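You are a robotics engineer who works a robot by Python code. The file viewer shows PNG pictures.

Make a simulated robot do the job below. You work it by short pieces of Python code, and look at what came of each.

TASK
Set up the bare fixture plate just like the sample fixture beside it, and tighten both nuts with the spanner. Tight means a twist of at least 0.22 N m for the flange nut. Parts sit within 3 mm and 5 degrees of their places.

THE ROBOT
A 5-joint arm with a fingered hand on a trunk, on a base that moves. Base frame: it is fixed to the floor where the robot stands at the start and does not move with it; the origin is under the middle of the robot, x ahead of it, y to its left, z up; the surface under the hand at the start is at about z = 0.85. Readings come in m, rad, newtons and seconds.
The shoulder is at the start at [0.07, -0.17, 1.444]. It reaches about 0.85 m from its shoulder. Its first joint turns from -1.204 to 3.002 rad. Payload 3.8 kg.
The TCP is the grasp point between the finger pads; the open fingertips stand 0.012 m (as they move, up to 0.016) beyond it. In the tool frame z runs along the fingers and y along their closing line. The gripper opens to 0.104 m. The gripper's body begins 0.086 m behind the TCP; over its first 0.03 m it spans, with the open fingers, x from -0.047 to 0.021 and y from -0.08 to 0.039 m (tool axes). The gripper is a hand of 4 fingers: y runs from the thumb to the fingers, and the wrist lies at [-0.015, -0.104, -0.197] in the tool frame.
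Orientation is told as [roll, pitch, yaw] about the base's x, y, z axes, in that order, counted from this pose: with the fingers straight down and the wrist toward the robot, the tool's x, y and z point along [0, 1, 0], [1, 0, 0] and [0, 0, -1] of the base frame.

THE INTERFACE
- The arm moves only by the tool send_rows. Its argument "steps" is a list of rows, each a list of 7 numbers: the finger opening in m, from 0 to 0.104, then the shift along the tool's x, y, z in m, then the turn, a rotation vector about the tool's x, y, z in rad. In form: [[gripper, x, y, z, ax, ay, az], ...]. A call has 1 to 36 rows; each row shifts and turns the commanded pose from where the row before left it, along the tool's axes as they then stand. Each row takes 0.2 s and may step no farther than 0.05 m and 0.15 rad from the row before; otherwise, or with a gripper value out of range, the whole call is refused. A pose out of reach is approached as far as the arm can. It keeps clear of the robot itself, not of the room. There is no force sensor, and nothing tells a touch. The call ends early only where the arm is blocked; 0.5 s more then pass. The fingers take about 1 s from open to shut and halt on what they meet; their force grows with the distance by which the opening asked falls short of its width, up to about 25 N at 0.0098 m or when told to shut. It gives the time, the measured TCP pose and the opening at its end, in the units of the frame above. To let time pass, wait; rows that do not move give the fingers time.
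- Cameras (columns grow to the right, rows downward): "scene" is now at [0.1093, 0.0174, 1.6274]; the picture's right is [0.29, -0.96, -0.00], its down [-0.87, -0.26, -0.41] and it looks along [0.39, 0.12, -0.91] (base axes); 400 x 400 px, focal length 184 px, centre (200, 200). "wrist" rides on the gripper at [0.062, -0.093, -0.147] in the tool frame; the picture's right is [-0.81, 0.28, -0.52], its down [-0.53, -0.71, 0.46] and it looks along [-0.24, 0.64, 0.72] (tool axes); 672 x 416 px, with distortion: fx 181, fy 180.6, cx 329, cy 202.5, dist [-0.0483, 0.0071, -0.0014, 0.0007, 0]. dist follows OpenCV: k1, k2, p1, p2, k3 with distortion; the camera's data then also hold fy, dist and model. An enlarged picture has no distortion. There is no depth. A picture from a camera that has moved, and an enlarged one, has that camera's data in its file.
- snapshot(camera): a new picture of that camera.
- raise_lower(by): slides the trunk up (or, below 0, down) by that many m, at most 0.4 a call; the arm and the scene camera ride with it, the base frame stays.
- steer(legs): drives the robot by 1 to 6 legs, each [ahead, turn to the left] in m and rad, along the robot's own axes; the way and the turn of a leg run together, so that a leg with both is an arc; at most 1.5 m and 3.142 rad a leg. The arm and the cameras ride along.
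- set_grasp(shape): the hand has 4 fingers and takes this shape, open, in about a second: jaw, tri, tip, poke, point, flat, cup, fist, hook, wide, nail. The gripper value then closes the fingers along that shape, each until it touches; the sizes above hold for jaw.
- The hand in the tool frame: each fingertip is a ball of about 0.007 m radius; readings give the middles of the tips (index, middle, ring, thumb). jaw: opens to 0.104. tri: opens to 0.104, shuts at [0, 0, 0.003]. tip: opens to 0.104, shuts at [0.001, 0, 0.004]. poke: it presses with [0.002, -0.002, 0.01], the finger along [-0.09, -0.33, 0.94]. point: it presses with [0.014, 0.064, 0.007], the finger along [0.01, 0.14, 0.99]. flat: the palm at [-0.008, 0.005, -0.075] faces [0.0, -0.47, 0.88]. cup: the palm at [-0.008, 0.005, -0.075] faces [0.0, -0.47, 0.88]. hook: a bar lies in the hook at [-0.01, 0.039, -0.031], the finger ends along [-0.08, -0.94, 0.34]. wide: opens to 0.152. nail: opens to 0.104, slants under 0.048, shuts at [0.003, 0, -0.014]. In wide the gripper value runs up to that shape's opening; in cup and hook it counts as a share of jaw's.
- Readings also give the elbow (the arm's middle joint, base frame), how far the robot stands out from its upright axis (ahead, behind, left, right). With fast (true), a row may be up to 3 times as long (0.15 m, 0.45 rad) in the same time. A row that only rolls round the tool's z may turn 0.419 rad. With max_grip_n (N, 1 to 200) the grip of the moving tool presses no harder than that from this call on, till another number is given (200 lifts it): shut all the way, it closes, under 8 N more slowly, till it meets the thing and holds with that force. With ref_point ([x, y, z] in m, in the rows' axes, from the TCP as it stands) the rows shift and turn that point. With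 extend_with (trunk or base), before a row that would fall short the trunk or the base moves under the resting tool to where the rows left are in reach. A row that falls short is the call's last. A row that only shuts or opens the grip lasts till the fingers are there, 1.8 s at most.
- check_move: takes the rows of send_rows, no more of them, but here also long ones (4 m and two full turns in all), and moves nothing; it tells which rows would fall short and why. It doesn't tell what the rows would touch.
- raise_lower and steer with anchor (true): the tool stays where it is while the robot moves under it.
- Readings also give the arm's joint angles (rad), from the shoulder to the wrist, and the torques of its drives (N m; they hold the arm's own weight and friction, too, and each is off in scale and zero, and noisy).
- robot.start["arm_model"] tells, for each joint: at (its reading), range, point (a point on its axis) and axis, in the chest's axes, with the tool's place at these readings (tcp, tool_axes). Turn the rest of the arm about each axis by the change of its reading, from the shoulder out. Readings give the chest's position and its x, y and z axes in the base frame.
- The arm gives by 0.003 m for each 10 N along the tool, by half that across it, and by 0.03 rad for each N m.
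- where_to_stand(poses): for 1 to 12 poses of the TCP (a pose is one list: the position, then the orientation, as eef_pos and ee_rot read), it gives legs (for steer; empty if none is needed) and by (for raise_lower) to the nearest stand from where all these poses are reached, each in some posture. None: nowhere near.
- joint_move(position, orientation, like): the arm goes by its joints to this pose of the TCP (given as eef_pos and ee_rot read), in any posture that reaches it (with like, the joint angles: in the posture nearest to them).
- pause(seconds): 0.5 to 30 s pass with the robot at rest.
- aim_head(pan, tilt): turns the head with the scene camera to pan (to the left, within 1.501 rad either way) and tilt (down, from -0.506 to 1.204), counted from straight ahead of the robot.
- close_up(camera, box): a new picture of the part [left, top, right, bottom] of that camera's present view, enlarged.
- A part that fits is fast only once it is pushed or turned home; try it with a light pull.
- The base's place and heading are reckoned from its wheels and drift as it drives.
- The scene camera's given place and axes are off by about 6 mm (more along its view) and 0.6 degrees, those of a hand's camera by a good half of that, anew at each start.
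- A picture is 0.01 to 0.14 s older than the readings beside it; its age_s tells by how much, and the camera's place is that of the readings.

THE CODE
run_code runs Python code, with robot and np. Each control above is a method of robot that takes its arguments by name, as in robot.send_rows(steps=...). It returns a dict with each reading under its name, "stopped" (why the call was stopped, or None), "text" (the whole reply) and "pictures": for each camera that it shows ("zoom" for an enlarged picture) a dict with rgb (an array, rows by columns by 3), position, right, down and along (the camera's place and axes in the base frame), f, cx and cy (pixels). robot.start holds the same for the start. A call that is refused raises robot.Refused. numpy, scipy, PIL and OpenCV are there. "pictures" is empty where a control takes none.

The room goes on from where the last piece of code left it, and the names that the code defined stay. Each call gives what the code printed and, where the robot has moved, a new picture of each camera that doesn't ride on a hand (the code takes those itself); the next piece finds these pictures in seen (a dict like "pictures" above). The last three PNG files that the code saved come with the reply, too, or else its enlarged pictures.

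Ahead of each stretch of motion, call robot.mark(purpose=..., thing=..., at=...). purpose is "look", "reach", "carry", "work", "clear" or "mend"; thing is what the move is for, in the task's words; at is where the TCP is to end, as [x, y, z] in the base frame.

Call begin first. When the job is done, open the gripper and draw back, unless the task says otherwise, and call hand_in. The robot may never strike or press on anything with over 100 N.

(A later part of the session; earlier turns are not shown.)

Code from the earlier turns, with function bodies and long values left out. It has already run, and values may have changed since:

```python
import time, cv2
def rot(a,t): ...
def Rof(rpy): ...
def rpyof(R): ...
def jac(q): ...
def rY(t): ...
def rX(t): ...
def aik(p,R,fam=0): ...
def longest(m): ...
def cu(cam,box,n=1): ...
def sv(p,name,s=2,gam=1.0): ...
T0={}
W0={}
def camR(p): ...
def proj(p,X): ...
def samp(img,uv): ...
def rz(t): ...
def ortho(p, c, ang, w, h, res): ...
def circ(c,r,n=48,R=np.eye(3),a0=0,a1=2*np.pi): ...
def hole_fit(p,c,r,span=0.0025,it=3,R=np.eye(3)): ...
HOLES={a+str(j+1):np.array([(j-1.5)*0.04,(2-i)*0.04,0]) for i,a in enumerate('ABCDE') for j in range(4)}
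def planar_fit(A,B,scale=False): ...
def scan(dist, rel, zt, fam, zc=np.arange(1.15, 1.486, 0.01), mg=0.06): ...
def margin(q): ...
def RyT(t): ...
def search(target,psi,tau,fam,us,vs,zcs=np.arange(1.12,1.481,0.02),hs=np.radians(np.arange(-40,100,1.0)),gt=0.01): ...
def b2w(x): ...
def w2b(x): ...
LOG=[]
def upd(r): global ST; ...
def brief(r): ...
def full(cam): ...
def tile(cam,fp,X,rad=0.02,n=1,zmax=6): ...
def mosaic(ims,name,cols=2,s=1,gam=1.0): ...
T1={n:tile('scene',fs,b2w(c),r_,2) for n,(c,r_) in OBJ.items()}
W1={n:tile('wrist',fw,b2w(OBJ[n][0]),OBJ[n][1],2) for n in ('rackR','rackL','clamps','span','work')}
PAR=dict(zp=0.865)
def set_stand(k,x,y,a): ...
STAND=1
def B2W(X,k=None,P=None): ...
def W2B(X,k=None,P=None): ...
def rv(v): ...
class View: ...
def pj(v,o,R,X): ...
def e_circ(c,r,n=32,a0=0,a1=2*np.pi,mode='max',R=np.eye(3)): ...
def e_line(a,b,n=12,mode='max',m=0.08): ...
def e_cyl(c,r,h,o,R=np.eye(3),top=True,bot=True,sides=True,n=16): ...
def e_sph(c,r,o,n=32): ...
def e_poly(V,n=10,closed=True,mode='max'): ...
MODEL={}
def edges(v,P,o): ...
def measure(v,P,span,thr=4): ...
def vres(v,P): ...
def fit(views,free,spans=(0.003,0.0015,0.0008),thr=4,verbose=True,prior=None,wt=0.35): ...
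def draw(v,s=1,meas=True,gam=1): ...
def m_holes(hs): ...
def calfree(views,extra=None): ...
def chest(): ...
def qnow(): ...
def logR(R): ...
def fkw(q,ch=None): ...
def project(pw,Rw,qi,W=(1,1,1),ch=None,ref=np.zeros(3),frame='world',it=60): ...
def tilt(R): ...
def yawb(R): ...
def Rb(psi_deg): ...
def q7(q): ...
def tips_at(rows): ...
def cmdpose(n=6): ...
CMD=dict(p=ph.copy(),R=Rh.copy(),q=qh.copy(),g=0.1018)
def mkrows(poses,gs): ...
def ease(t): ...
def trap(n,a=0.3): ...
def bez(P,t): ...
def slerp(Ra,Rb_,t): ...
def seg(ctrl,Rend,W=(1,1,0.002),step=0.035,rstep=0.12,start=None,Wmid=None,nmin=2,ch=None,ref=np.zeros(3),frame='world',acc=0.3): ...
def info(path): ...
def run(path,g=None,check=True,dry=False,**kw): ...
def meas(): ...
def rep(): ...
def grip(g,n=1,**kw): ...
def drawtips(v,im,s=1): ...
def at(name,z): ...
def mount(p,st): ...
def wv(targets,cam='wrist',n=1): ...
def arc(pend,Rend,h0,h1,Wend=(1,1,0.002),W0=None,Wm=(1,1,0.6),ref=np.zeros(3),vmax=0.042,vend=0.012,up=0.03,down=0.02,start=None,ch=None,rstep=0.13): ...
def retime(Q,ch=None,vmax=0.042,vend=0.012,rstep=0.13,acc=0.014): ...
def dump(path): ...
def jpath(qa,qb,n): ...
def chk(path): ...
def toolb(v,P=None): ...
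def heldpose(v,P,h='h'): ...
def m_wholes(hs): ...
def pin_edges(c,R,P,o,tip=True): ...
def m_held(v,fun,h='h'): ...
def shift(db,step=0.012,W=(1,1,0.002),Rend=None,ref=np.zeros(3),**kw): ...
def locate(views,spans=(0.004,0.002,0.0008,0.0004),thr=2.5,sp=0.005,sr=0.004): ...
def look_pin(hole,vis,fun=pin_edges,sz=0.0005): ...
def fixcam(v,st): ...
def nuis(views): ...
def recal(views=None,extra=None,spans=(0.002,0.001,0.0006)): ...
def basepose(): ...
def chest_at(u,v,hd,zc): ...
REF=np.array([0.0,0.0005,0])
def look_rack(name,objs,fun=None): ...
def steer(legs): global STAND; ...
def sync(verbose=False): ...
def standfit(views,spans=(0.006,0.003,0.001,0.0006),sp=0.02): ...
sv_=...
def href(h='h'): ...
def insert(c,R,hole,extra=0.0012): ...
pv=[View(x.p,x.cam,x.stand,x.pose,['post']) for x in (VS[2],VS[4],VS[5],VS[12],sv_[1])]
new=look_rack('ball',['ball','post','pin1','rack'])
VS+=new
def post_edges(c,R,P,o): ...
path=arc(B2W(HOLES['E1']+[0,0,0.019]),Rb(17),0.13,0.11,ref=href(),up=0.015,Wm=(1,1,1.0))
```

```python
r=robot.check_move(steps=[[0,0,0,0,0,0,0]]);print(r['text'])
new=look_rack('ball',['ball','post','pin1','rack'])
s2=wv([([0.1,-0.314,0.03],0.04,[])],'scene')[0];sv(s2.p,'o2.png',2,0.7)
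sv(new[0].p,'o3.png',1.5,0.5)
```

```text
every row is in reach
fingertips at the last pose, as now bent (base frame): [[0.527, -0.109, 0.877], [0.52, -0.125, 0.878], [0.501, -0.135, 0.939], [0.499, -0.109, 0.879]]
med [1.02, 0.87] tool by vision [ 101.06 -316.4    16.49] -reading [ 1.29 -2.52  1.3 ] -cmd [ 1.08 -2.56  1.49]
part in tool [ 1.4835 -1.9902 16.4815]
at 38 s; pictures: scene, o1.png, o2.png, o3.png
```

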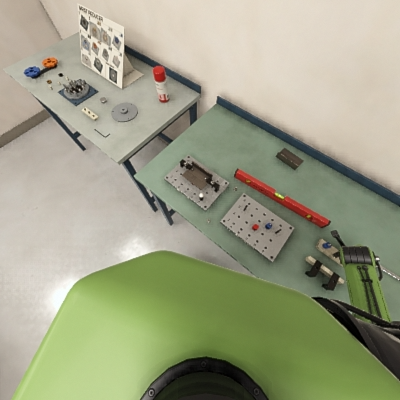

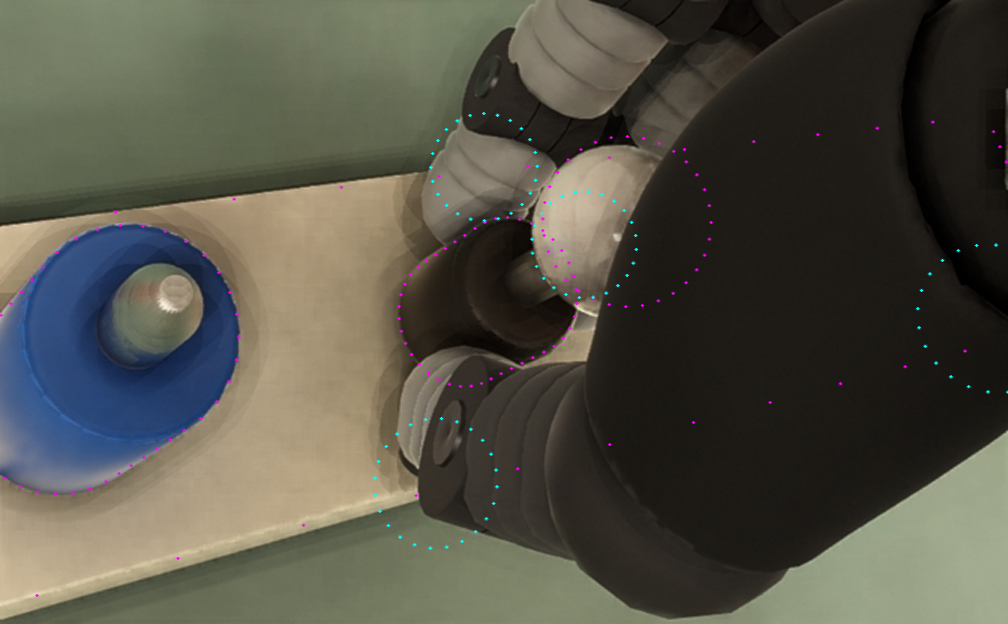

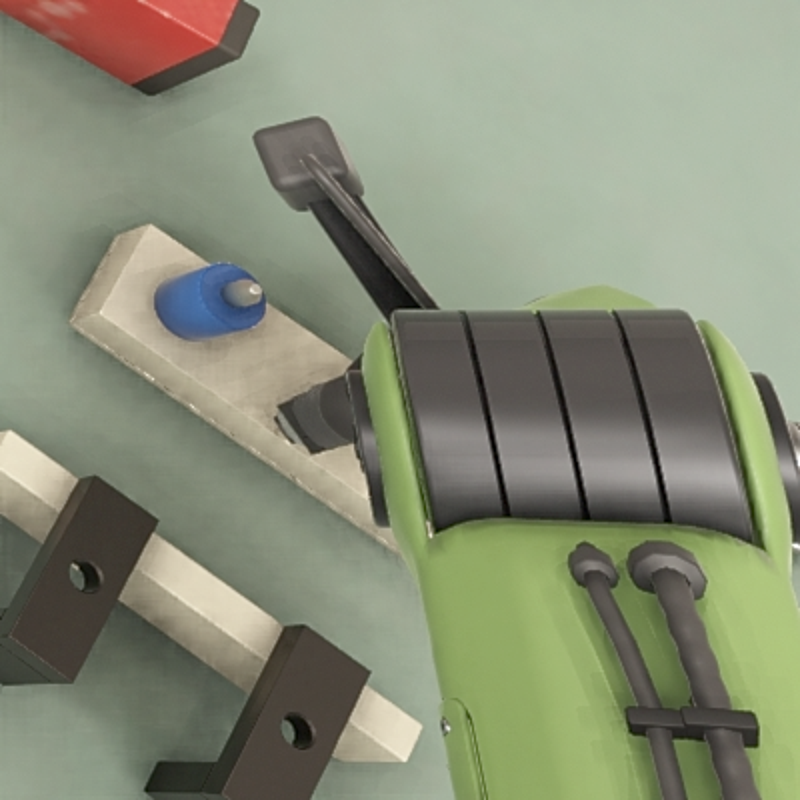

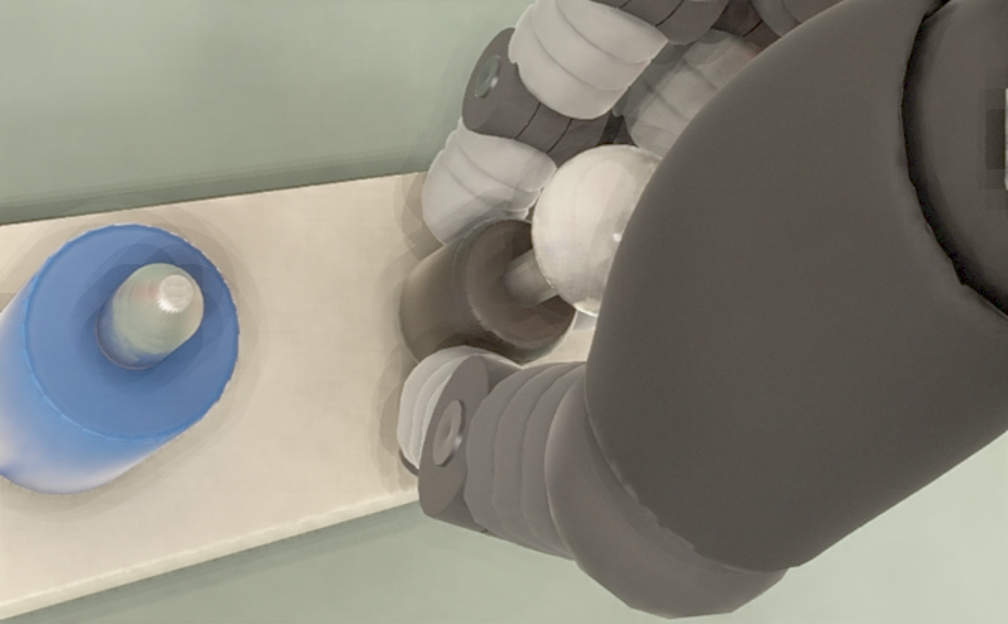

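```python
PAR.update(hx=0.0015,hy=-0.0012,hz=0.0153)
path=arc(B2W(HOLES['E1']+[0,0,0.019]),Rb(17),0.13,0.11,ref=href(),up=0.015,Wm=(1,1,1.0));info(path)
run(path);print(ST['fingertips'])
visE=['A1','B1','C1','D1','D2','B2','A2','C3','B3']
c,R=look_pin('E1',visE,post_edges)
```

```text
rows 15 margin 0.22 maxtilt 4.4 end [-0.0584 -0.0811  0.0343] yaw 17.2 tilt 0.0 q [-0.54  0.16  2.07 -0.89  0.23]
t 41.6 bench mm [-59.1 -79.3  35.5] err mm [-0.7  1.8  1.2] rot err [ 3. -0.  1.] yaw 17.2 tilt 0.2 open 0.009 chest z 1.4442 tq [-1.46, 2.23, 5.09, 0.64, 0.11]
[[0.0088, 0.0091, 0.0038], [-0.0097, 0.0038, 0.0029], [-0.0251, -0.0045, -0.0661], [0.0009, -0.017, 0.0023]]
med [0.54, 0.43] tool by vision [-59.75 -80.66  35.43] -reading [-0.61 -1.37 -0.06] -cmd [-1.34  0.42  1.13]
views [(52, 0.42)]
hx=3.28(0.14)  hy=-3.43(0.22)  hz=15.45(0.42)  ha=-9.98(3.60)  hb=9.84(2.35)
base - hole [-4.03  1.51 20.  ] axis [-0.0045 -0.0154  0.9999]
at 42 s; pictures: scene, o1.png
```

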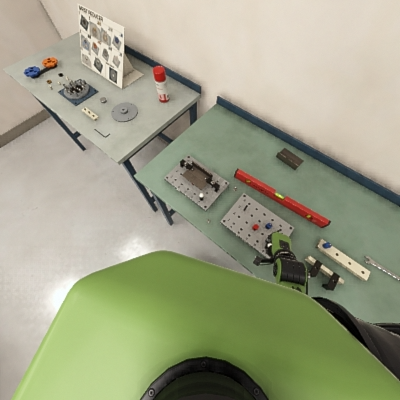

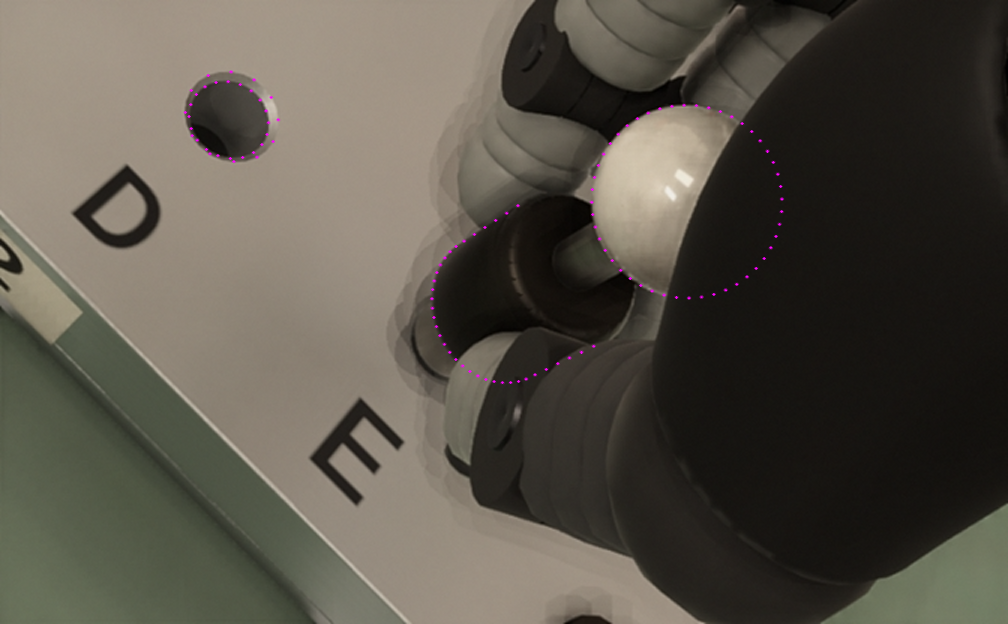

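```python
d=HOLES['E1']-c
run(shift([d[0],d[1],-0.003]))
c,R=look_pin('E1',visE,post_edges)
if np.linalg.norm((c-HOLES['E1'])[:2])<0.0013:
    insert(c,R,'E1');c,R=look_pin('E1',visE,post_edges,sz=0.001)
```

```text
t 42.5 bench mm [-53.7 -82.3  32.2] err mm [0.7 0.3 0.9] rot err [ 2.  2. -1.] yaw 16.6 tilt 0.2 open 0.009 chest z 1.4442 tq [-1.28, 2.47, 5.45, 0.69, 0.12]
med [0.47, 0.47] tool by vision [-54.43 -82.68  31.69] -reading [-0.77 -0.35 -0.5 ] -cmd [-0.05 -0.09  0.39]
views [(53, 0.41)]
hx=3.27(0.14)  hy=-3.44(0.22)  hz=15.46(0.41)  ha=-10.21(3.53)  hb=10.61(2.30)
base - hole [ 1.32 -0.45 16.25] axis [-0.0053 -0.0181  0.9998]
at 42 s; pictures: scene, o1.png
```

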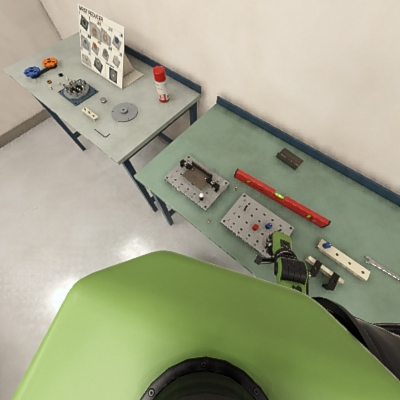

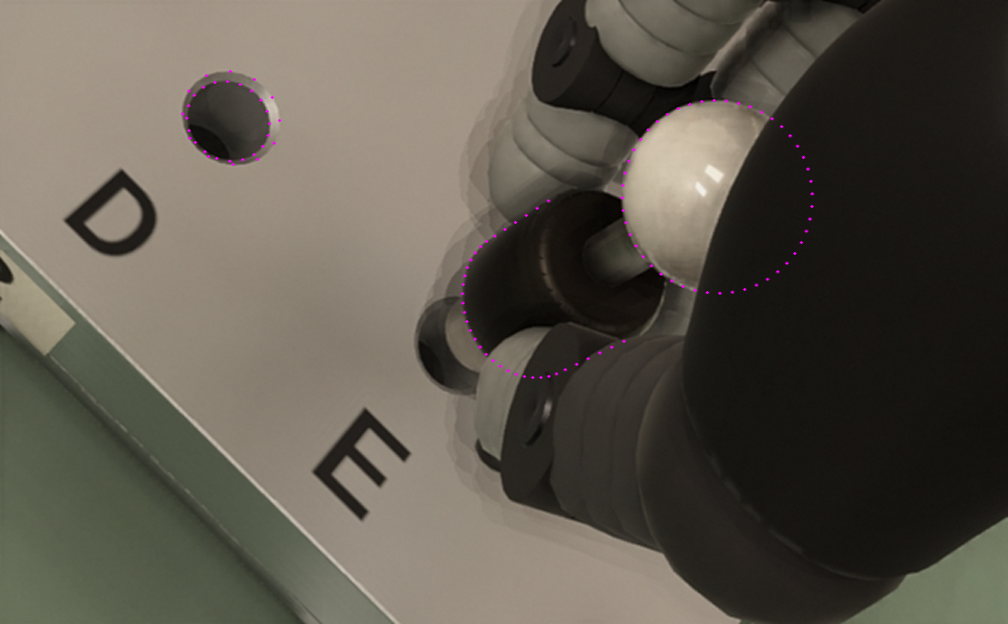

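```python
c2=c.copy();c2[:2]=HOLES['E1'][:2]+0.6*(c-HOLES['E1'])[:2]
insert(c2,R,'E1');c,R=look_pin('E1',visE,post_edges,sz=0.001)
```

```text
t 43.5 bench mm [-55.7 -81.2  15.6] err mm [-0.5  1.2  1.7] rot err [ 4. -3. -2.] yaw 16.9 tilt 0.3 open 0.0091 chest z 1.4434 tq [-1.92, 1.39, 3.48, 0.25, 0.05]
med [0.6, 0.49] tool by vision [-55.14 -82.43  15.61] -reading [ 0.56 -1.19  0.03] -cmd [0.07 0.   1.76]
views [(54, 0.45)]
hx=3.32(0.18)  hy=-3.40(0.28)  hz=15.64(0.56)  ha=-4.45(4.16)  hb=7.93(2.40)
base - hole [ 0.67 -0.17 -0.02] axis [-0.0042 -0.014   0.9999]
at 43 s; pictures: scene, o1.png
```

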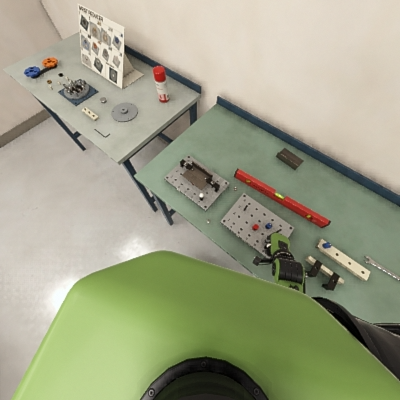

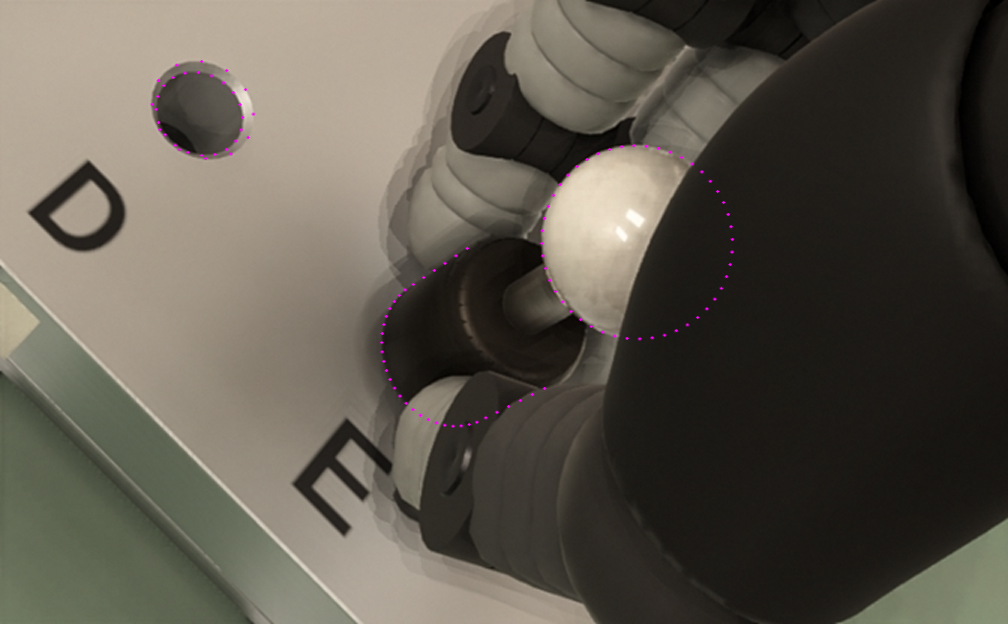

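```python
robot.mark(purpose='clear',thing='ball-topped post',at=(CMD['p']+[0,0,0.06]).round(3).tolist())
grip(0.046)
path=arc(B2W([PAR['pin1u']+0.0003,PAR['pin1v']+0.0018,0.0215]),Rb(-25),0.17,0.11,ref=REF,up=0.04,down=0.01,Wm=(1,1,1.0));info(path);dump(path[:6])
robot.mark(purpose='reach',thing='second blue locating pin',at=path[-1][0].round(3).tolist())
run(path,0.043)
PAR.update(racku=0.1003)
MODEL['rackholes']=lambda P,o:[]
new=wv([([PAR['pin1u'],PAR['pin1v'],0.015],0.04,['pin1','rack'])]);locate(new,sp=0.0015,sr=0.0015)
tb,Rt=new[0].toolb();h0=Rt.T@(np.array([PAR['pin1u'],PAR['pin1v'],PAR['rackz']])-tb);print('part in tool',h0*1e3)
PAR.update(hx=h0[0],hy=h0[1],hz=h0[2],ha=0,hb=0,hc=0);sv(drawtips(new[0],draw(new[0],1.5),1.5),'o1.png',1)
```

```text
t 45.0 bench mm [-55.7 -81.5  14.8] err mm [-0.5  1.   0.9] rot err [ 4. -2.  0.] yaw 17.1 tilt 0.3 open 0.0521 chest z 1.4433 tq [-1.69, 2.36, 4.21, 0.59, 0.09]
tips [[8.2, 35.5, 3.7], [-8.4, 28.9, 3.5], [-25.4, -7.1, -56.3], [0.5, -35.1, 2.7]]
rows 13 margin 0.18 maxtilt 3.9 end [ 0.1002 -0.2601  0.0215] yaw -25.1 tilt 0.0 q [-0.24  0.58  1.64 -1.02  1.09]
[-55.2 -82.4  24.2] yaw 17 tilt 0.0 [-0.52  0.16  2.02 -0.86  0.24]
[-54.9 -82.7  42.9] yaw 16 tilt 0.0 [-0.53  0.18  2.09 -0.93  0.25]
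[-53.  -84.9  69.8] yaw 15 tilt 0.0 [-0.53  0.2   2.19 -1.02  0.29]
[-44.5 -94.7 102.4] yaw 12 tilt 0.4 [-0.52  0.27  2.29 -1.15  0.41]
[ -22.9 -119.4  126.9] yaw 6 tilt 0.5 [-0.48  0.4   2.33 -1.25  0.6 ]
[   4.2 -150.4  133.9] yaw -1 tilt 1.9 [-0.46  0.53  2.3  -1.28  0.79]
t 48.8 bench mm [ 100.5 -259.3   22.3] err mm [0.3 0.8 0.8] rot err [ 2.  4. -6.] yaw -25.5 tilt 0.3 open 0.0443 chest z 1.4439 tq [3.31, 7.89, 3.86, 0.3, 0.04]
med [0.9] tool by vision [ 100.99 -261.1    21.15] -reading [ 0.48 -1.82 -1.13] -cmd [ 0.83 -1.02 -0.35]
part in tool [-1.2259 -0.1082 21.1597]
at 49 s; pictures: scene, o1.png
```

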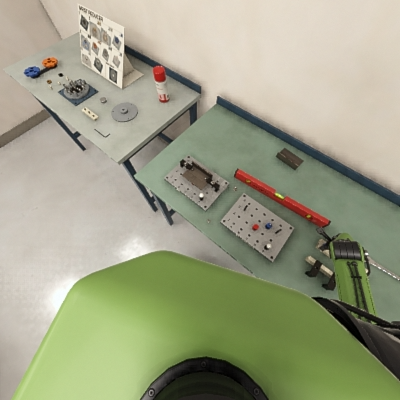

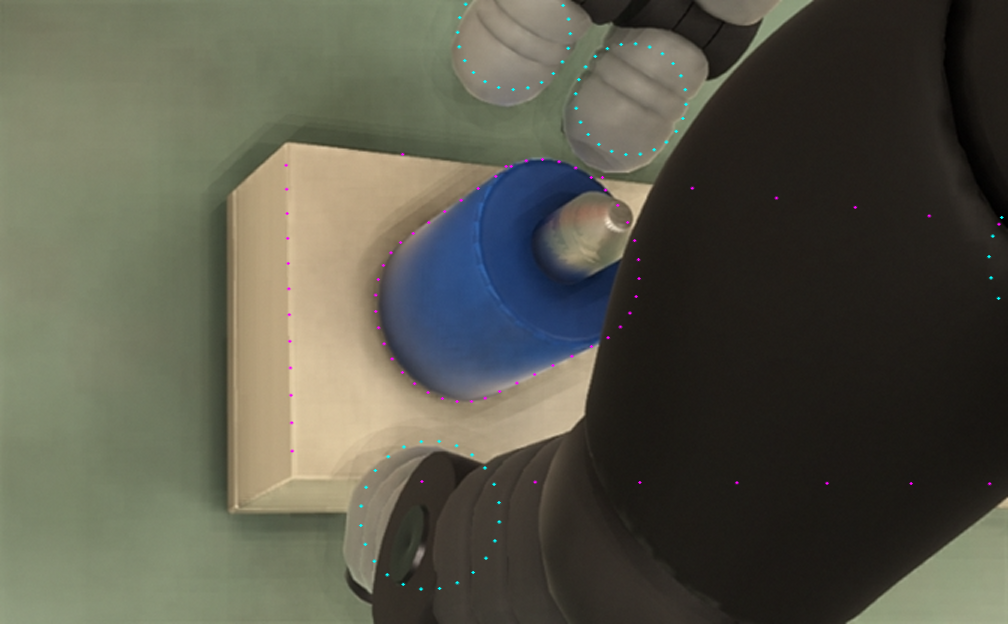

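```python
grip(0.0,max_grip_n=12)
PAR.update(hx=-0.0008,hy=-0.0007)
path=arc(B2W(HOLES['B3']+[0,0,0.018]),Rb(28),0.125,0.135,ref=href(),up=0.015,down=0.01,Wm=(1,1,1.0));info(path);dump(path[5:])
robot.mark(purpose='carry',thing='second blue locating pin',at=B2W(HOLES['B3']+[0,0,0.021]).round(3).tolist())
assert min(W2B(o[0])[2] for o in path if -0.105<W2B(o[0])[1]<-0.02)>0.105
run(path);print(ST['fingertips'])
visB=['A1','A2','A4','B1','B2','C1']
def look_pin(hole,vis,fun=pin_edges,sz=0.0005,off=(0,0.035,0),extra=[]):
    new=wv([(HOLES[hole]+[0,0,0.02],0.035,[m_wholes(vis)]+extra),(HOLES[hole]+off,0.085,[m_wholes(vis)]+extra)])
    locate(new)
    hv=fixcam(View(new[0].p,'wrist',STAND,new[0].pose),ST);hv.objs=[m_held(hv,fun)]
    fit([hv],dict(hx=.002,hy=.002,hz=sz,ha=.02,hb=.02),(0.003,0.002,0.001,0.0005))
    c,R=heldpose(hv,PAR);print('base - hole',((c-HOLES[hole])*1e3).round(2),'axis',R[:,2])
    hv.objs+=new[0].objs;mosaic([draw(hv),draw(new[1])],'o1.png',2);VS.extend(new);return c,R
c,R=look_pin('B3',visB,off=(-0.02,0.035,0),extra=['plate'])
```

```text
t 50.9 bench mm [ 100.7 -259.6   22.2] err mm [0.6 0.5 0.7] rot err [ 2.  2. -6.] yaw -25.5 tilt 0.2 open 0.0143 chest z 1.4439 tq [2.42, 8.04, 3.95, 0.22, 0.03]
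tips [[9.1, 11.2, 3.3], [-8.7, 12.2, 3.4], [-25.4, -7.2, -59.7], [0.2, -17.3, 2.4]]
rows 15 margin 0.32 maxtilt 3.6 end [0.0202 0.041  0.0392] yaw 28.5 tilt 0.0 q [-0.16 -0.08  1.83 -1.02 -0.14]
[  76.4 -172.1  125.6] yaw -10 tilt 3.0 [-0.26  0.54  2.1  -1.32  0.85]
[  66.5 -134.3  133.7] yaw -4 tilt 2.2 [-0.23  0.44  2.15 -1.36  0.68]
[ 56.5 -95.9 137.5] yaw 3 tilt 1.3 [-0.2   0.32  2.17 -1.38  0.5 ]
[ 46.4 -57.4 136.9] yaw 10 tilt 0.3 [-0.17  0.2   2.17 -1.38  0.33]
[ 36.4 -19.4 130.4] yaw 16 tilt 0.7 [-0.16  0.09  2.15 -1.35  0.16]
[ 27.4  14.7 114.4] yaw 22 tilt 1.5 [-0.15 -0.02  2.09 -1.29  0.02]
[22.1 34.2 89.7] yaw 26 tilt 1.2 [-0.16 -0.07  2.   -1.2  -0.08]
[20.5 40.2 65.9] yaw 29 tilt 0.1 [-0.16 -0.09  1.92 -1.12 -0.14]
[20.2 41.  48.8] yaw 29 tilt 0.0 [-0.16 -0.08  1.86 -1.06 -0.14]
[20.2 41.  39.2] yaw 29 tilt 0.0 [-0.16 -0.08  1.83 -1.02 -0.14]
t 54.4 bench mm [21.7 42.3 39.5] err mm [1.4 1.3 0.3] rot err [ 4. -0.  1.] yaw 28.6 tilt 0.2 open 0.014 chest z 1.4439 tq [3.53, -1.56, 5.22, 0.74, 0.06]
[[0.0076, 0.0113, 0.0038], [-0.0091, 0.0126, 0.0039], [-0.0252, -0.004, -0.066], [0.0002, -0.0173, 0.0024]]
med [0.36, 0.56] tool by vision [21.09 41.9  38.81] -reading [-0.58 -0.43 -0.68] -cmd [ 0.85  0.87 -0.35]
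views [(31, 2.0)]
hx=-1.32(0.15)  hy=-2.21(0.21)  hz=21.30(0.40)  ha=29.88(10.83)  hb=-110.54(7.49)
base - hole [-0.22 -0.17 17.5 ] axis [-0.0267  0.1046  0.9942]
at 54 s; pictures: scene, o1.png
```

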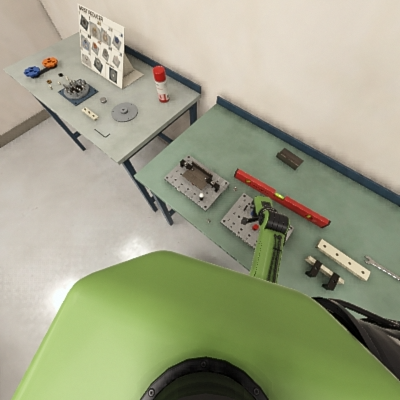

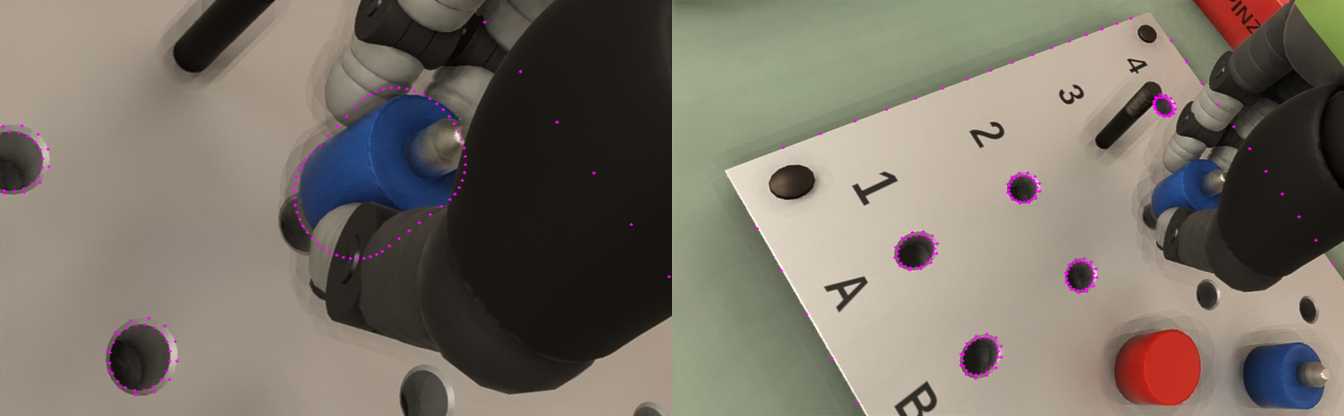

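```python
x=VS[-2]
hv=fixcam(View(x.p,'wrist',STAND,x.pose),ST)
rgb=np.asarray(x.p['rgb']);bl=np.clip((rgb[...,2]-rgb[...,0])/(rgb.sum(-1)+20)*600,-20,120);hv.img=cv2.GaussianBlur(np.repeat(bl[...,None],3,-1).astype(np.float32),(0,0),0.7)
PAR.update(hx=-0.002,hy=-0.0025,hz=0.0212,ha=0,hb=0)
def pin_edges_vis(c,R,P,o):
    d=R.T@(o-c);a=np.arctan2(d[1],d[0]);r=P['pinr'];h=P['pinh'];be=np.arccos(r/np.hypot(d[0],d[1]));z=R[:,2]
    x_=c+r*R@np.array([np.cos(a-be),np.sin(a-be),0])
    return [e_circ(c+h*z,r,20,a-be-1.3,a-be,R=R),e_circ(c,r,20,a-be,a-0.05,R=R),e_line(x_,x_+h*z,14)]
hv.objs=[m_held(hv,pin_edges_vis)]
fit([hv],dict(hx=.002,hy=.002,hz=.0004,ha=.015,hb=.015),(0.003,0.002,0.001,0.0005),thr=8,prior=dict(ha=0,hb=0,hz=0.0212))
c,R=heldpose(hv,PAR);print('base - hole',((c-HOLES['B3'])*1e3).round(2),'axis',R[:,2])
hv.objs=[m_held(hv,pin_edges),m_held(hv,lambda c,R,P,o:[e_circ(c+P['pinh']*R[:,2],P['pinr'],40,R=R),e_circ(c+0.025*R[:,2],0.004,16,R=R)]),m_wholes(['B3'])]
sv(draw(hv,2,gam=0.7),'o1.png',1)
```

```text
views [(54, 0.43)]
hx=-1.70(0.12)  hy=-1.04(0.22)  hz=21.35(0.37)  ha=-19.76(8.17)  hb=0.27(5.87)
base - hole [ 0.98  0.06 17.45] axis [-0.0174 -0.0163  0.9997]
at 54 s; pictures: o1.png
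```

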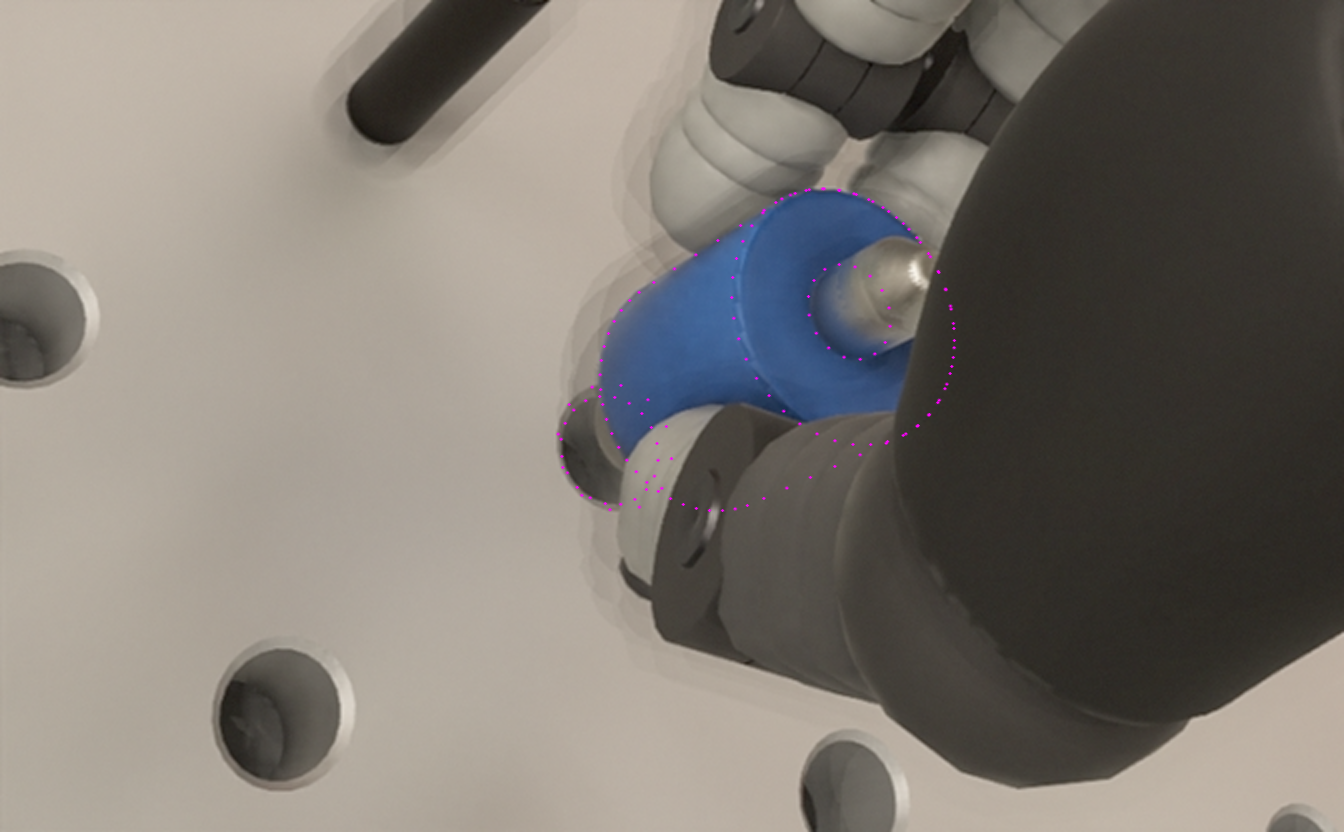

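```python
c2=c.copy();c2[:2]=HOLES['B3'][:2]+0.7*(c-HOLES['B3'])[:2]
insert(c2,R,'B3',extra=0.001)
new=wv([(HOLES['B3']+[0,0,0.02],0.035,[m_wholes(visB),'plate']),(HOLES['B3']+[-0.02,0.035,0],0.085,[m_wholes(visB),'plate'])]);locate(new);VS+=new
x=new[0];hv=fixcam(View(x.p,'wrist',STAND,x.pose),ST)
rgb=np.asarray(x.p['rgb']);bl=np.clip((rgb[...,2]-rgb[...,0])/(rgb.sum(-1)+20)*600,-20,120);hv.img=cv2.GaussianBlur(np.repeat(bl[...,None],3,-1).astype(np.float32),(0,0),0.7)
hv.objs=[m_held(hv,pin_edges_vis)]
fit([hv],dict(hx=.002,hy=.002,hz=.0006,ha=.015,hb=.015),(0.002,0.001,0.0005),thr=8)
c,R=heldpose(hv,PAR);print('base - hole',((c-HOLES['B3'])*1e3).round(2),'axis',R[:,2])
mosaic([draw(hv),draw(new[1])],'o1.png',2)
```

```text
t 55.6 bench mm [20.7 40.9 21.5] err mm [ 1.3 -0.   0.8] rot err [ 0. -6.  1.] yaw 28.3 tilt 0.3 open 0.0151 chest z 1.444 tq [3.44, -0.59, 4.22, 0.52, 0.01]
med [0.45, 0.64] tool by vision [20.58 41.24 21.31] -reading [-0.11  0.35 -0.17] -cmd [1.14 0.34 0.6 ]
views [(54, 0.31)]
hx=-1.49(0.16)  hy=-0.85(0.28)  hz=21.38(0.51)  ha=-29.00(8.42)  hb=12.50(6.25)
base - hole [ 0.54 -0.36 -0.07] axis [-0.0196 -0.0301  0.9994]
at 56 s; pictures: scene, o1.png
```

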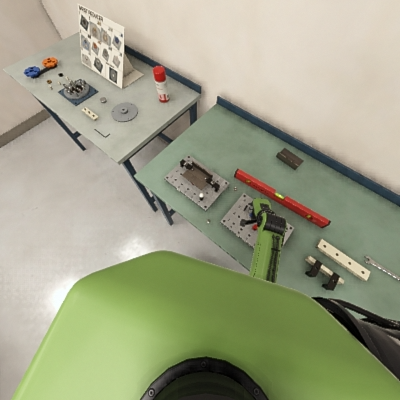

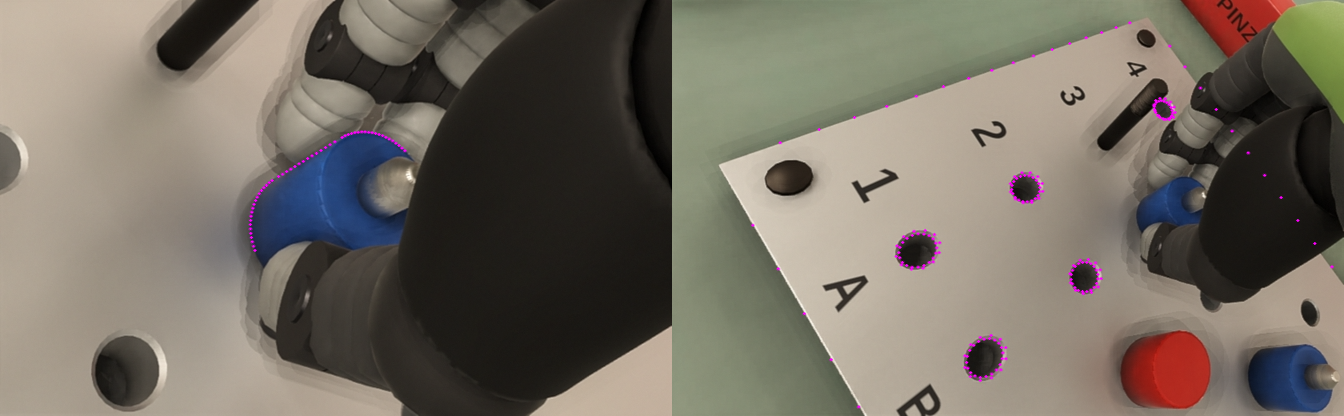

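```python
PAR.update(studr=0.004,studh=0.05)
sv0=wv([(HOLES['A3']+[0,0,0.03],0.03,[lambda P,o:e_cyl(HOLES['A3'],P['studr'],P['studh'],o)])],n=3)[0]
for k in range(6): PAR[f'n{sv0.pose}_{k}']=PAR[f'n{new[0].pose}_{k}']
fit([sv0],dict(studr=.001,studh=.01),(0.004,0.002,0.0007))
mosaic([255*(sv0.p['rgb']/255)**0.5,draw(sv0,gam=0.5)],'o1.png',1,1.5)
# workpiece frame: origin midway between its holes on its underside, +x toward the flange
PAR.update(wL=0.06,wF=-0.056,wB=0.024,wI=0.019,wT=0.006,wH=0.036,whr=0.0045,whd=0.04)
def work_edges(c,R,P,o,holes=True):
    T=lambda *a:c+R@np.array(a);L,Fr,B,I,t,H=[P[k] for k in('wL','wF','wB','wI','wT','wH')];oc=R.T@(o-c);E=[]
    def hidden(X): # by the flange
        Xl=(X-c)@R;d=oc-Xl;s=np.linspace(0.0005,0.08,60)[None,:,None];Q=Xl[:,None]+s*(d/np.linalg.norm(d,axis=1)[:,None])[:,None]
        return ((Q[...,0]>I+.0004)&(Q[...,0]<B-.0004)&(np.abs(Q[...,1])<L)&(Q[...,2]<H-.0004)&(Q[...,2]>0)).any(1)
    E+=e_poly([T(I,L,H),T(B,L,H),T(B,-L,H),T(I,-L,H)],14,mode='near')
    E+=e_poly([T(I,L,t),T(Fr,L,t),T(Fr,-L,t),T(I,-L,t)],14,closed=False,mode='near')
    for s in(1,-1):
        E.append(e_line(T(I if oc[0]<I or s*oc[1]>L else B,s*L,t),T(I if oc[0]<I or s*oc[1]>L else B,s*L,H),8,'near'))
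        if s*oc[1]>L:E+=[e_line(T(Fr,s*L,0),T(B,s*L,0),10,'near'),e_line(T(B,s*L,0),T(B,s*L,H),8,'near')]
    if oc[0]>B:E.append(e_line(T(B,L,0),T(B,-L,0),14,'near'))
    if oc[0]<Fr:E.append(e_line(T(Fr,L,0),T(Fr,-L,0),14,'near'))
    if holes:E+=[e_circ(T(0,s*P['whd'],t),P['whr'],20,R=R) for s in(1,-1)]
    return [(e[0],e[1],e[2]) for e in E]
PAR.update(wu=0.394,wv=0.061,wa=np.radians(175),zb=-0.016,su=0.0,sv=0.34,swz=0.025)
MODEL['work']=lambda P,o:work_edges(np.array([P['wu'],P['wv'],P['zb']]),rz(P['wa']),P,o)
MODEL['swork']=lambda P,o:work_edges(np.array([P['su']+0.02,P['sv'],P['swz']]),np.eye(3),P,o,False)
MODEL['sholes']=lambda P,o:[e_circ(HOLES[h]+[P['su'],P['sv'],0],P['rh'],16,mode='outer') for h in('A1','B1','C1','D1','E2','E4')]+e_poly([[P['su']+a*.09,P['sv']+b*.13,0] for a,b in[(1,1),(-1,1),(-1,-1),(1,-1)]],16)
WV=[View(T0['work'],'scene',0,'s0',['work']),View(T1['work'],'scene',1,'s1',['work']),fixcam(View(W1['work'],'wrist',1,'w1',['work']),LOG[1]),View(T0['samp'],'scene',0,'s0',['swork','sholes']),View(T1['samp'],'scene',1,'s1',['swork','sholes'])]
mosaic([draw(x,1.2) for x in WV],'o2.png',2)
```

```text
views [(44, 0.67)]
studr=3.82(0.04)  studh=50.10(0.11)
at 56 s; pictures: o1.png, o2.png
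```

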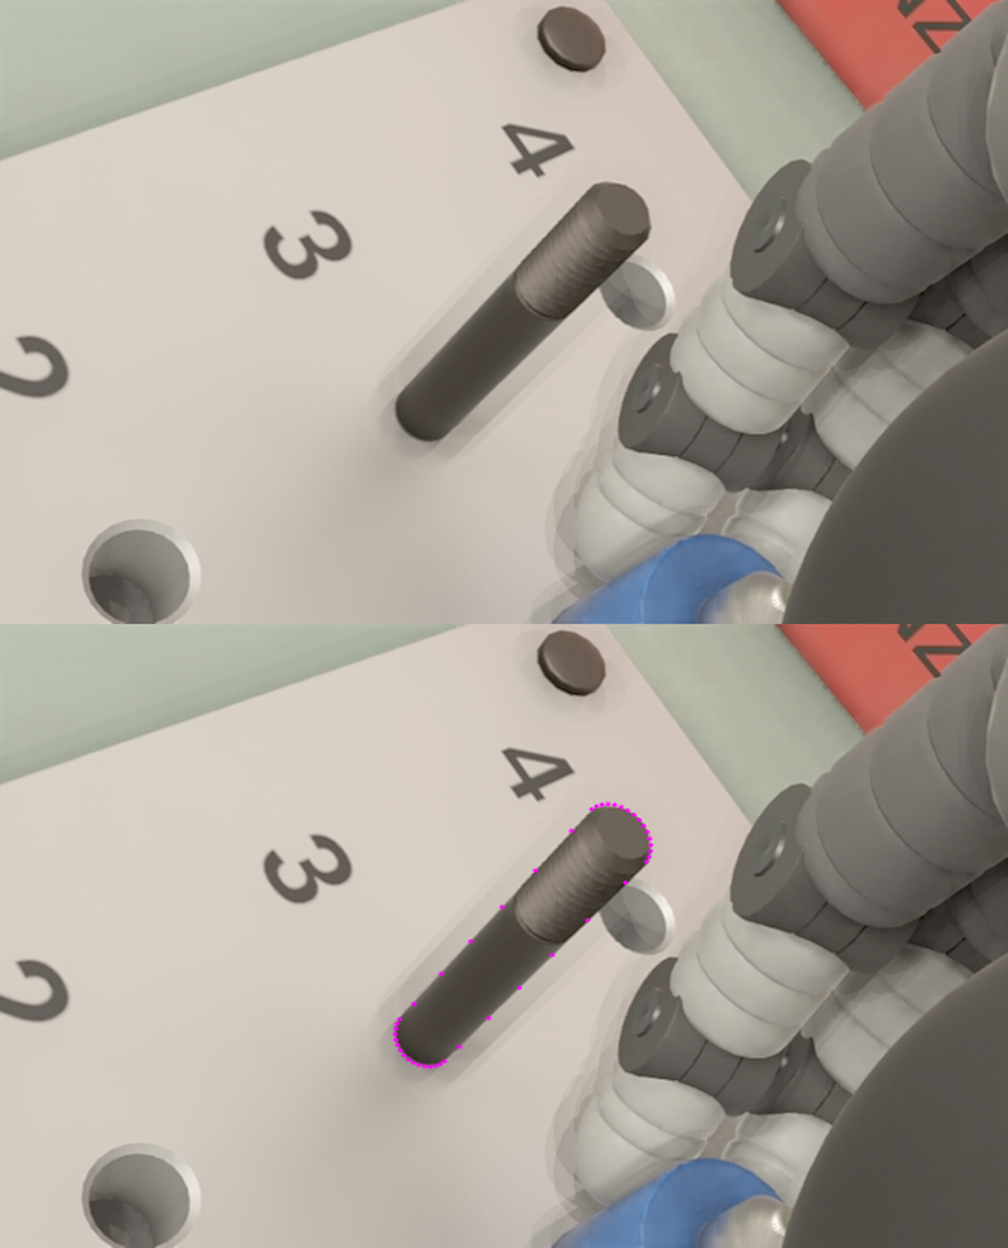

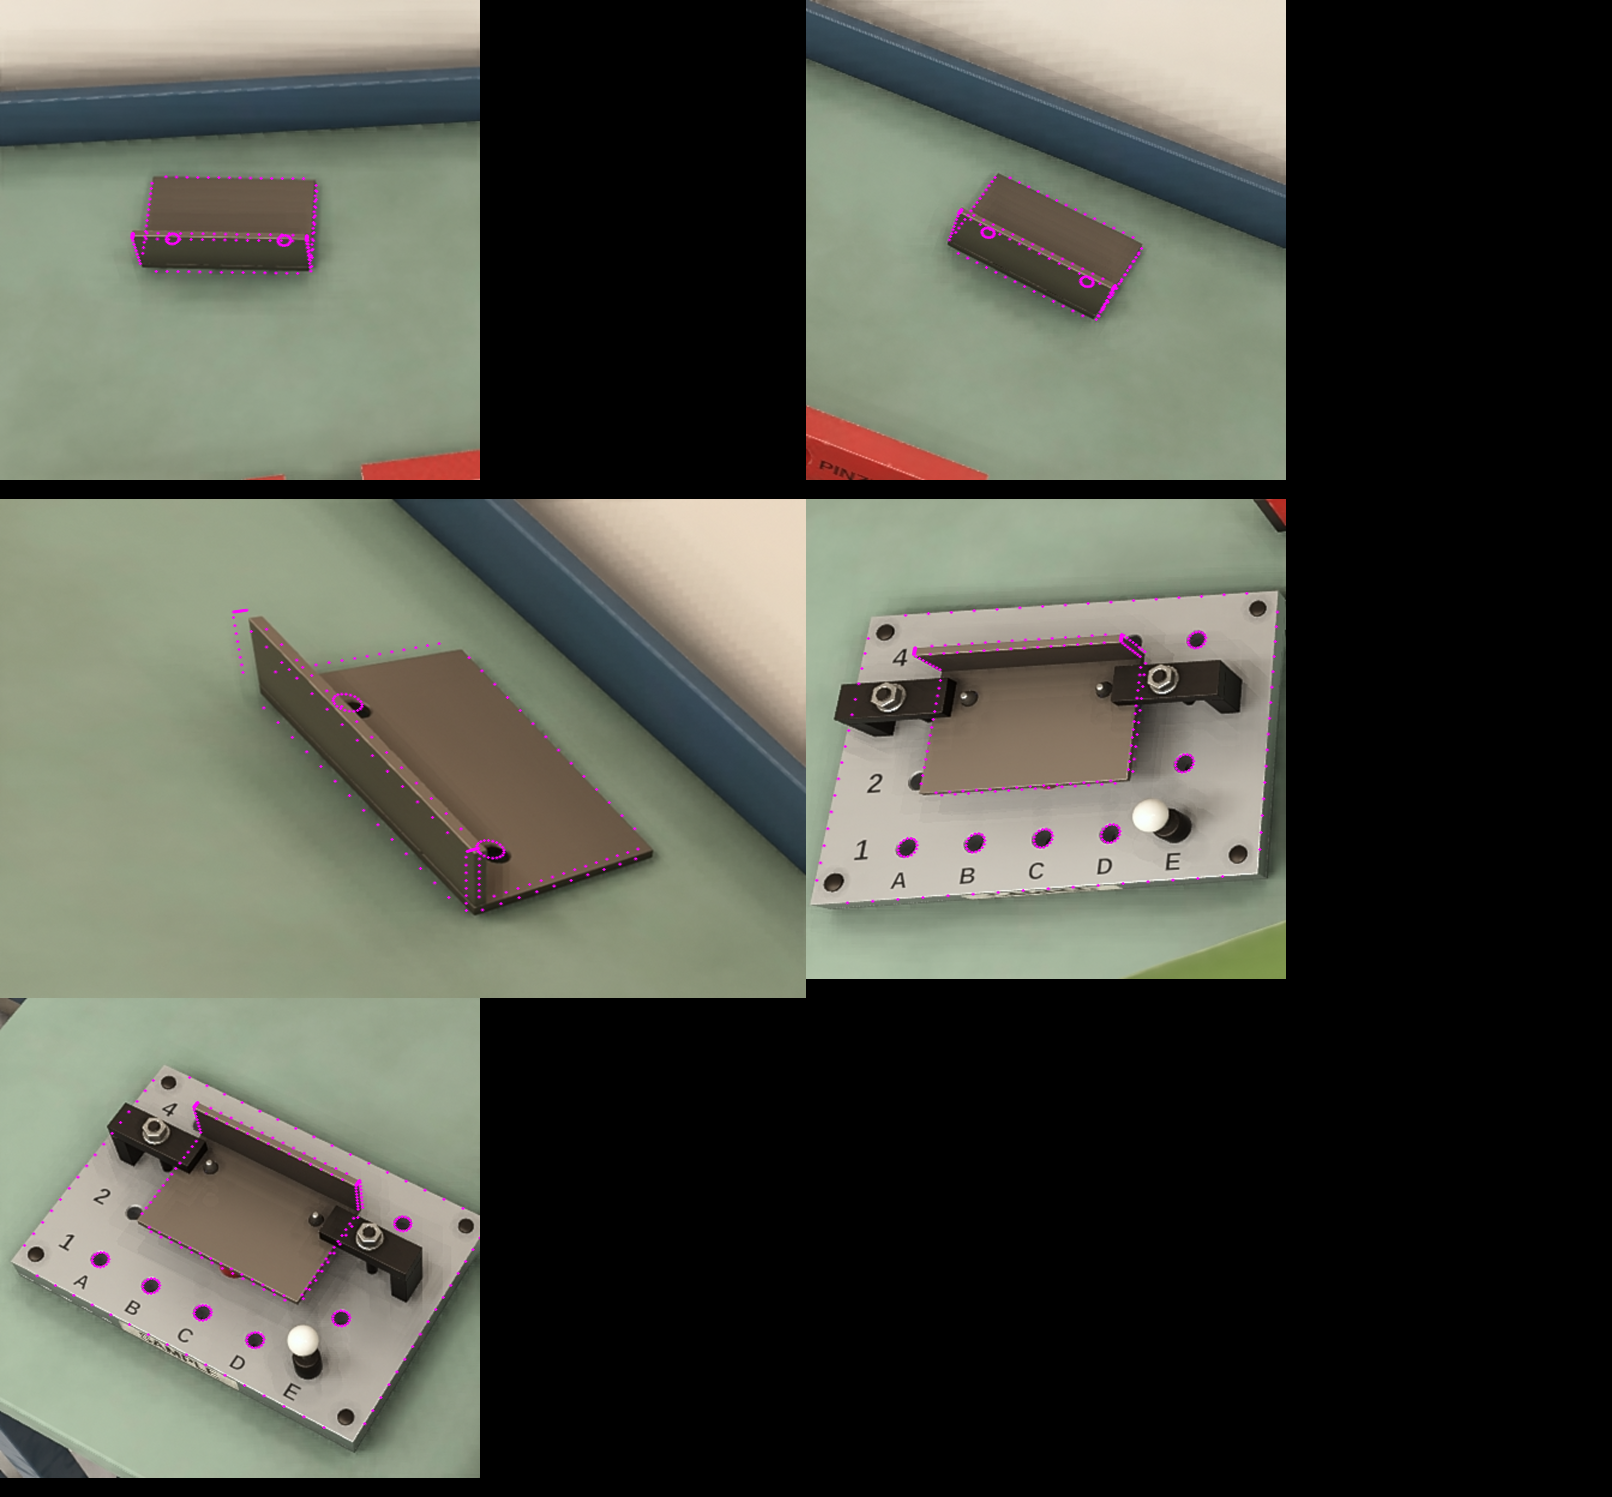

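```python
PAR.update(wT=0.0045,zb=-0.017,wu=0.3945,wv=0.060,wB=0.023,wI=0.018,wH=0.034,swz=0.025)
nz=lambda vs:{k:s for k,s in nuis(vs).items()}
fit(WV,dict(wu=.005,wv=.005,wa=.03,zb=.003,su=.003,sv=.003),(0.004,0.003,0.002),thr=3)
fit(WV,dict(wu=.005,wv=.005,wa=.03,zb=.003,su=.003,sv=.003,wL=.002,wF=.003,wB=.002,wI=.002,wT=.002,wH=.003,whr=.001),(0.002,0.0015,0.001),thr=3)
# clamp frame: origin on the hole's axis at the heel's sole, +x toward the nose
PAR.update(cN=0.030,cH=-0.031,cW=0.011,cT=0.041,cU=0.030,cL=-0.020,chr=0.005)
def clamp_edges(c,R,P,o):
    T=lambda *a:c+R@np.array(a);N,Hh,Wd,Z,Uu,Lg=[P[k] for k in('cN','cH','cW','cT','cU','cL')];oc=R.T@(o-c)
    E=e_poly([T(N,Wd,Z),T(Hh,Wd,Z),T(Hh,-Wd,Z),T(N,-Wd,Z)],14,mode='near')+[e_circ(T(0,0,Z),P['chr'],20,R=R,mode='near')]
    for s in(1,-1):
        if s*oc[1]>Wd: E+=e_poly([T(N,s*Wd,Z),T(N,s*Wd,Uu),T(Lg,s*Wd,Uu),T(Lg,s*Wd,0),T(Hh,s*Wd,0),T(Hh,s*Wd,Z)],8,closed=False,mode='near')
    if oc[0]<Hh: E+=e_poly([T(Hh,Wd,Z),T(Hh,Wd,0),T(Hh,-Wd,0),T(Hh,-Wd,Z)],8,closed=False,mode='near')
    if oc[0]>N: E+=e_poly([T(N,Wd,Z),T(N,Wd,Uu),T(N,-Wd,Uu),T(N,-Wd,Z)],8,closed=False,mode='near')
    return E
PAR.update(c1u=-0.0095,c1v=-0.265,c1a=0.,c2u=-0.0095,c2v=-0.335,c2a=0.)
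for k in '12': MODEL['clamp'+k]=(lambda k:lambda P,o:clamp_edges(np.array([P[f'c{k}u'],P[f'c{k}v'],P['zb']]),rz(P[f'c{k}a']),P,o))(k)
MODEL['sclamps']=lambda P,o:sum([[e for i,e in enumerate(clamp_edges(np.array([P['su']+0.02,P['sv']+s*0.08,0]),rz(-s*np.pi/2),P,o)) if i!=4] for s in(1,-1)],[])
def reuse(x,objs):
    a=View(x.p,x.cam,x.stand,x.pose,objs);a.o,a.R=x.o,x.R;return a
CV=[View(T0['rack'],'scene',0,'s0',['clamp1','clamp2']),View(T1['clamps'],'scene',1,'s1',['clamp1','clamp2']),reuse(sv_[1],['clamp1','clamp2']),fixcam(View(W0['clamp'],'wrist',0,'w0',['clamp2']),robot.start),reuse(WV[3],['sclamps']),reuse(WV[4],['sclamps'])]
for x in CV: x.img=255*(x.img/255)**0.6
fit(CV,dict(c1u=.004,c1v=.004,c2u=.004,c2v=.004,c1a=.05,c2a=.05,cN=.003,cH=.003,cW=.002,cT=.003,cU=.003,cL=.003,chr=.001),(0.003,0.002,0.0012,0.001),thr=3)
mosaic([draw(x,1.2) for x in WV[1:4]],'o1.png',2);mosaic([draw(x,1.3,gam=0.6) for x in CV[1:]],'o2.png',2)
```

```text
views [(160, 1.68), (154, 1.23), (183, 2.12), (288, 1.65), (287, 1.36)]
wu=397.93(0.06)  wv=61.96(0.05)  wa=3040.89(0.72)  zb=-19.21(0.08)  su=0.37(0.03)  sv=340.63(0.04)
views [(159, 1.45), (150, 1.13), (177, 1.11), (287, 0.9), (287, 0.76)]
wu=398.43(0.09)  wv=62.08(0.06)  wa=3042.71(0.79)  zb=-20.55(0.13)  su=0.06(0.04)  sv=340.56(0.04)  wL=60.05(0.03)  wF=-55.64(0.07)  wB=23.35(0.08)  wI=18.52(0.08)  wT=4.97(0.12)  wH=35.91(0.10)  whr=3.49(0.09)
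views [(272, 0.74), (275, 0.82), (221, 0.88), (109, 1.0), (235, 1.02), (226, 0.96)]
c1u=-9.62(0.05)  c1v=-265.20(0.04)  c2u=-9.56(0.04)  c2v=-335.18(0.02)  c1a=7.18(1.63)  c2a=4.13(1.34)  cN=30.66(0.04)  cH=-31.87(0.04)  cW=10.73(0.02)  cT=40.20(0.05)  cU=30.83(0.11)  cL=-20.40(0.07)  chr=4.74(0.04)
at 56 s; pictures: o1.png, o2.png
```

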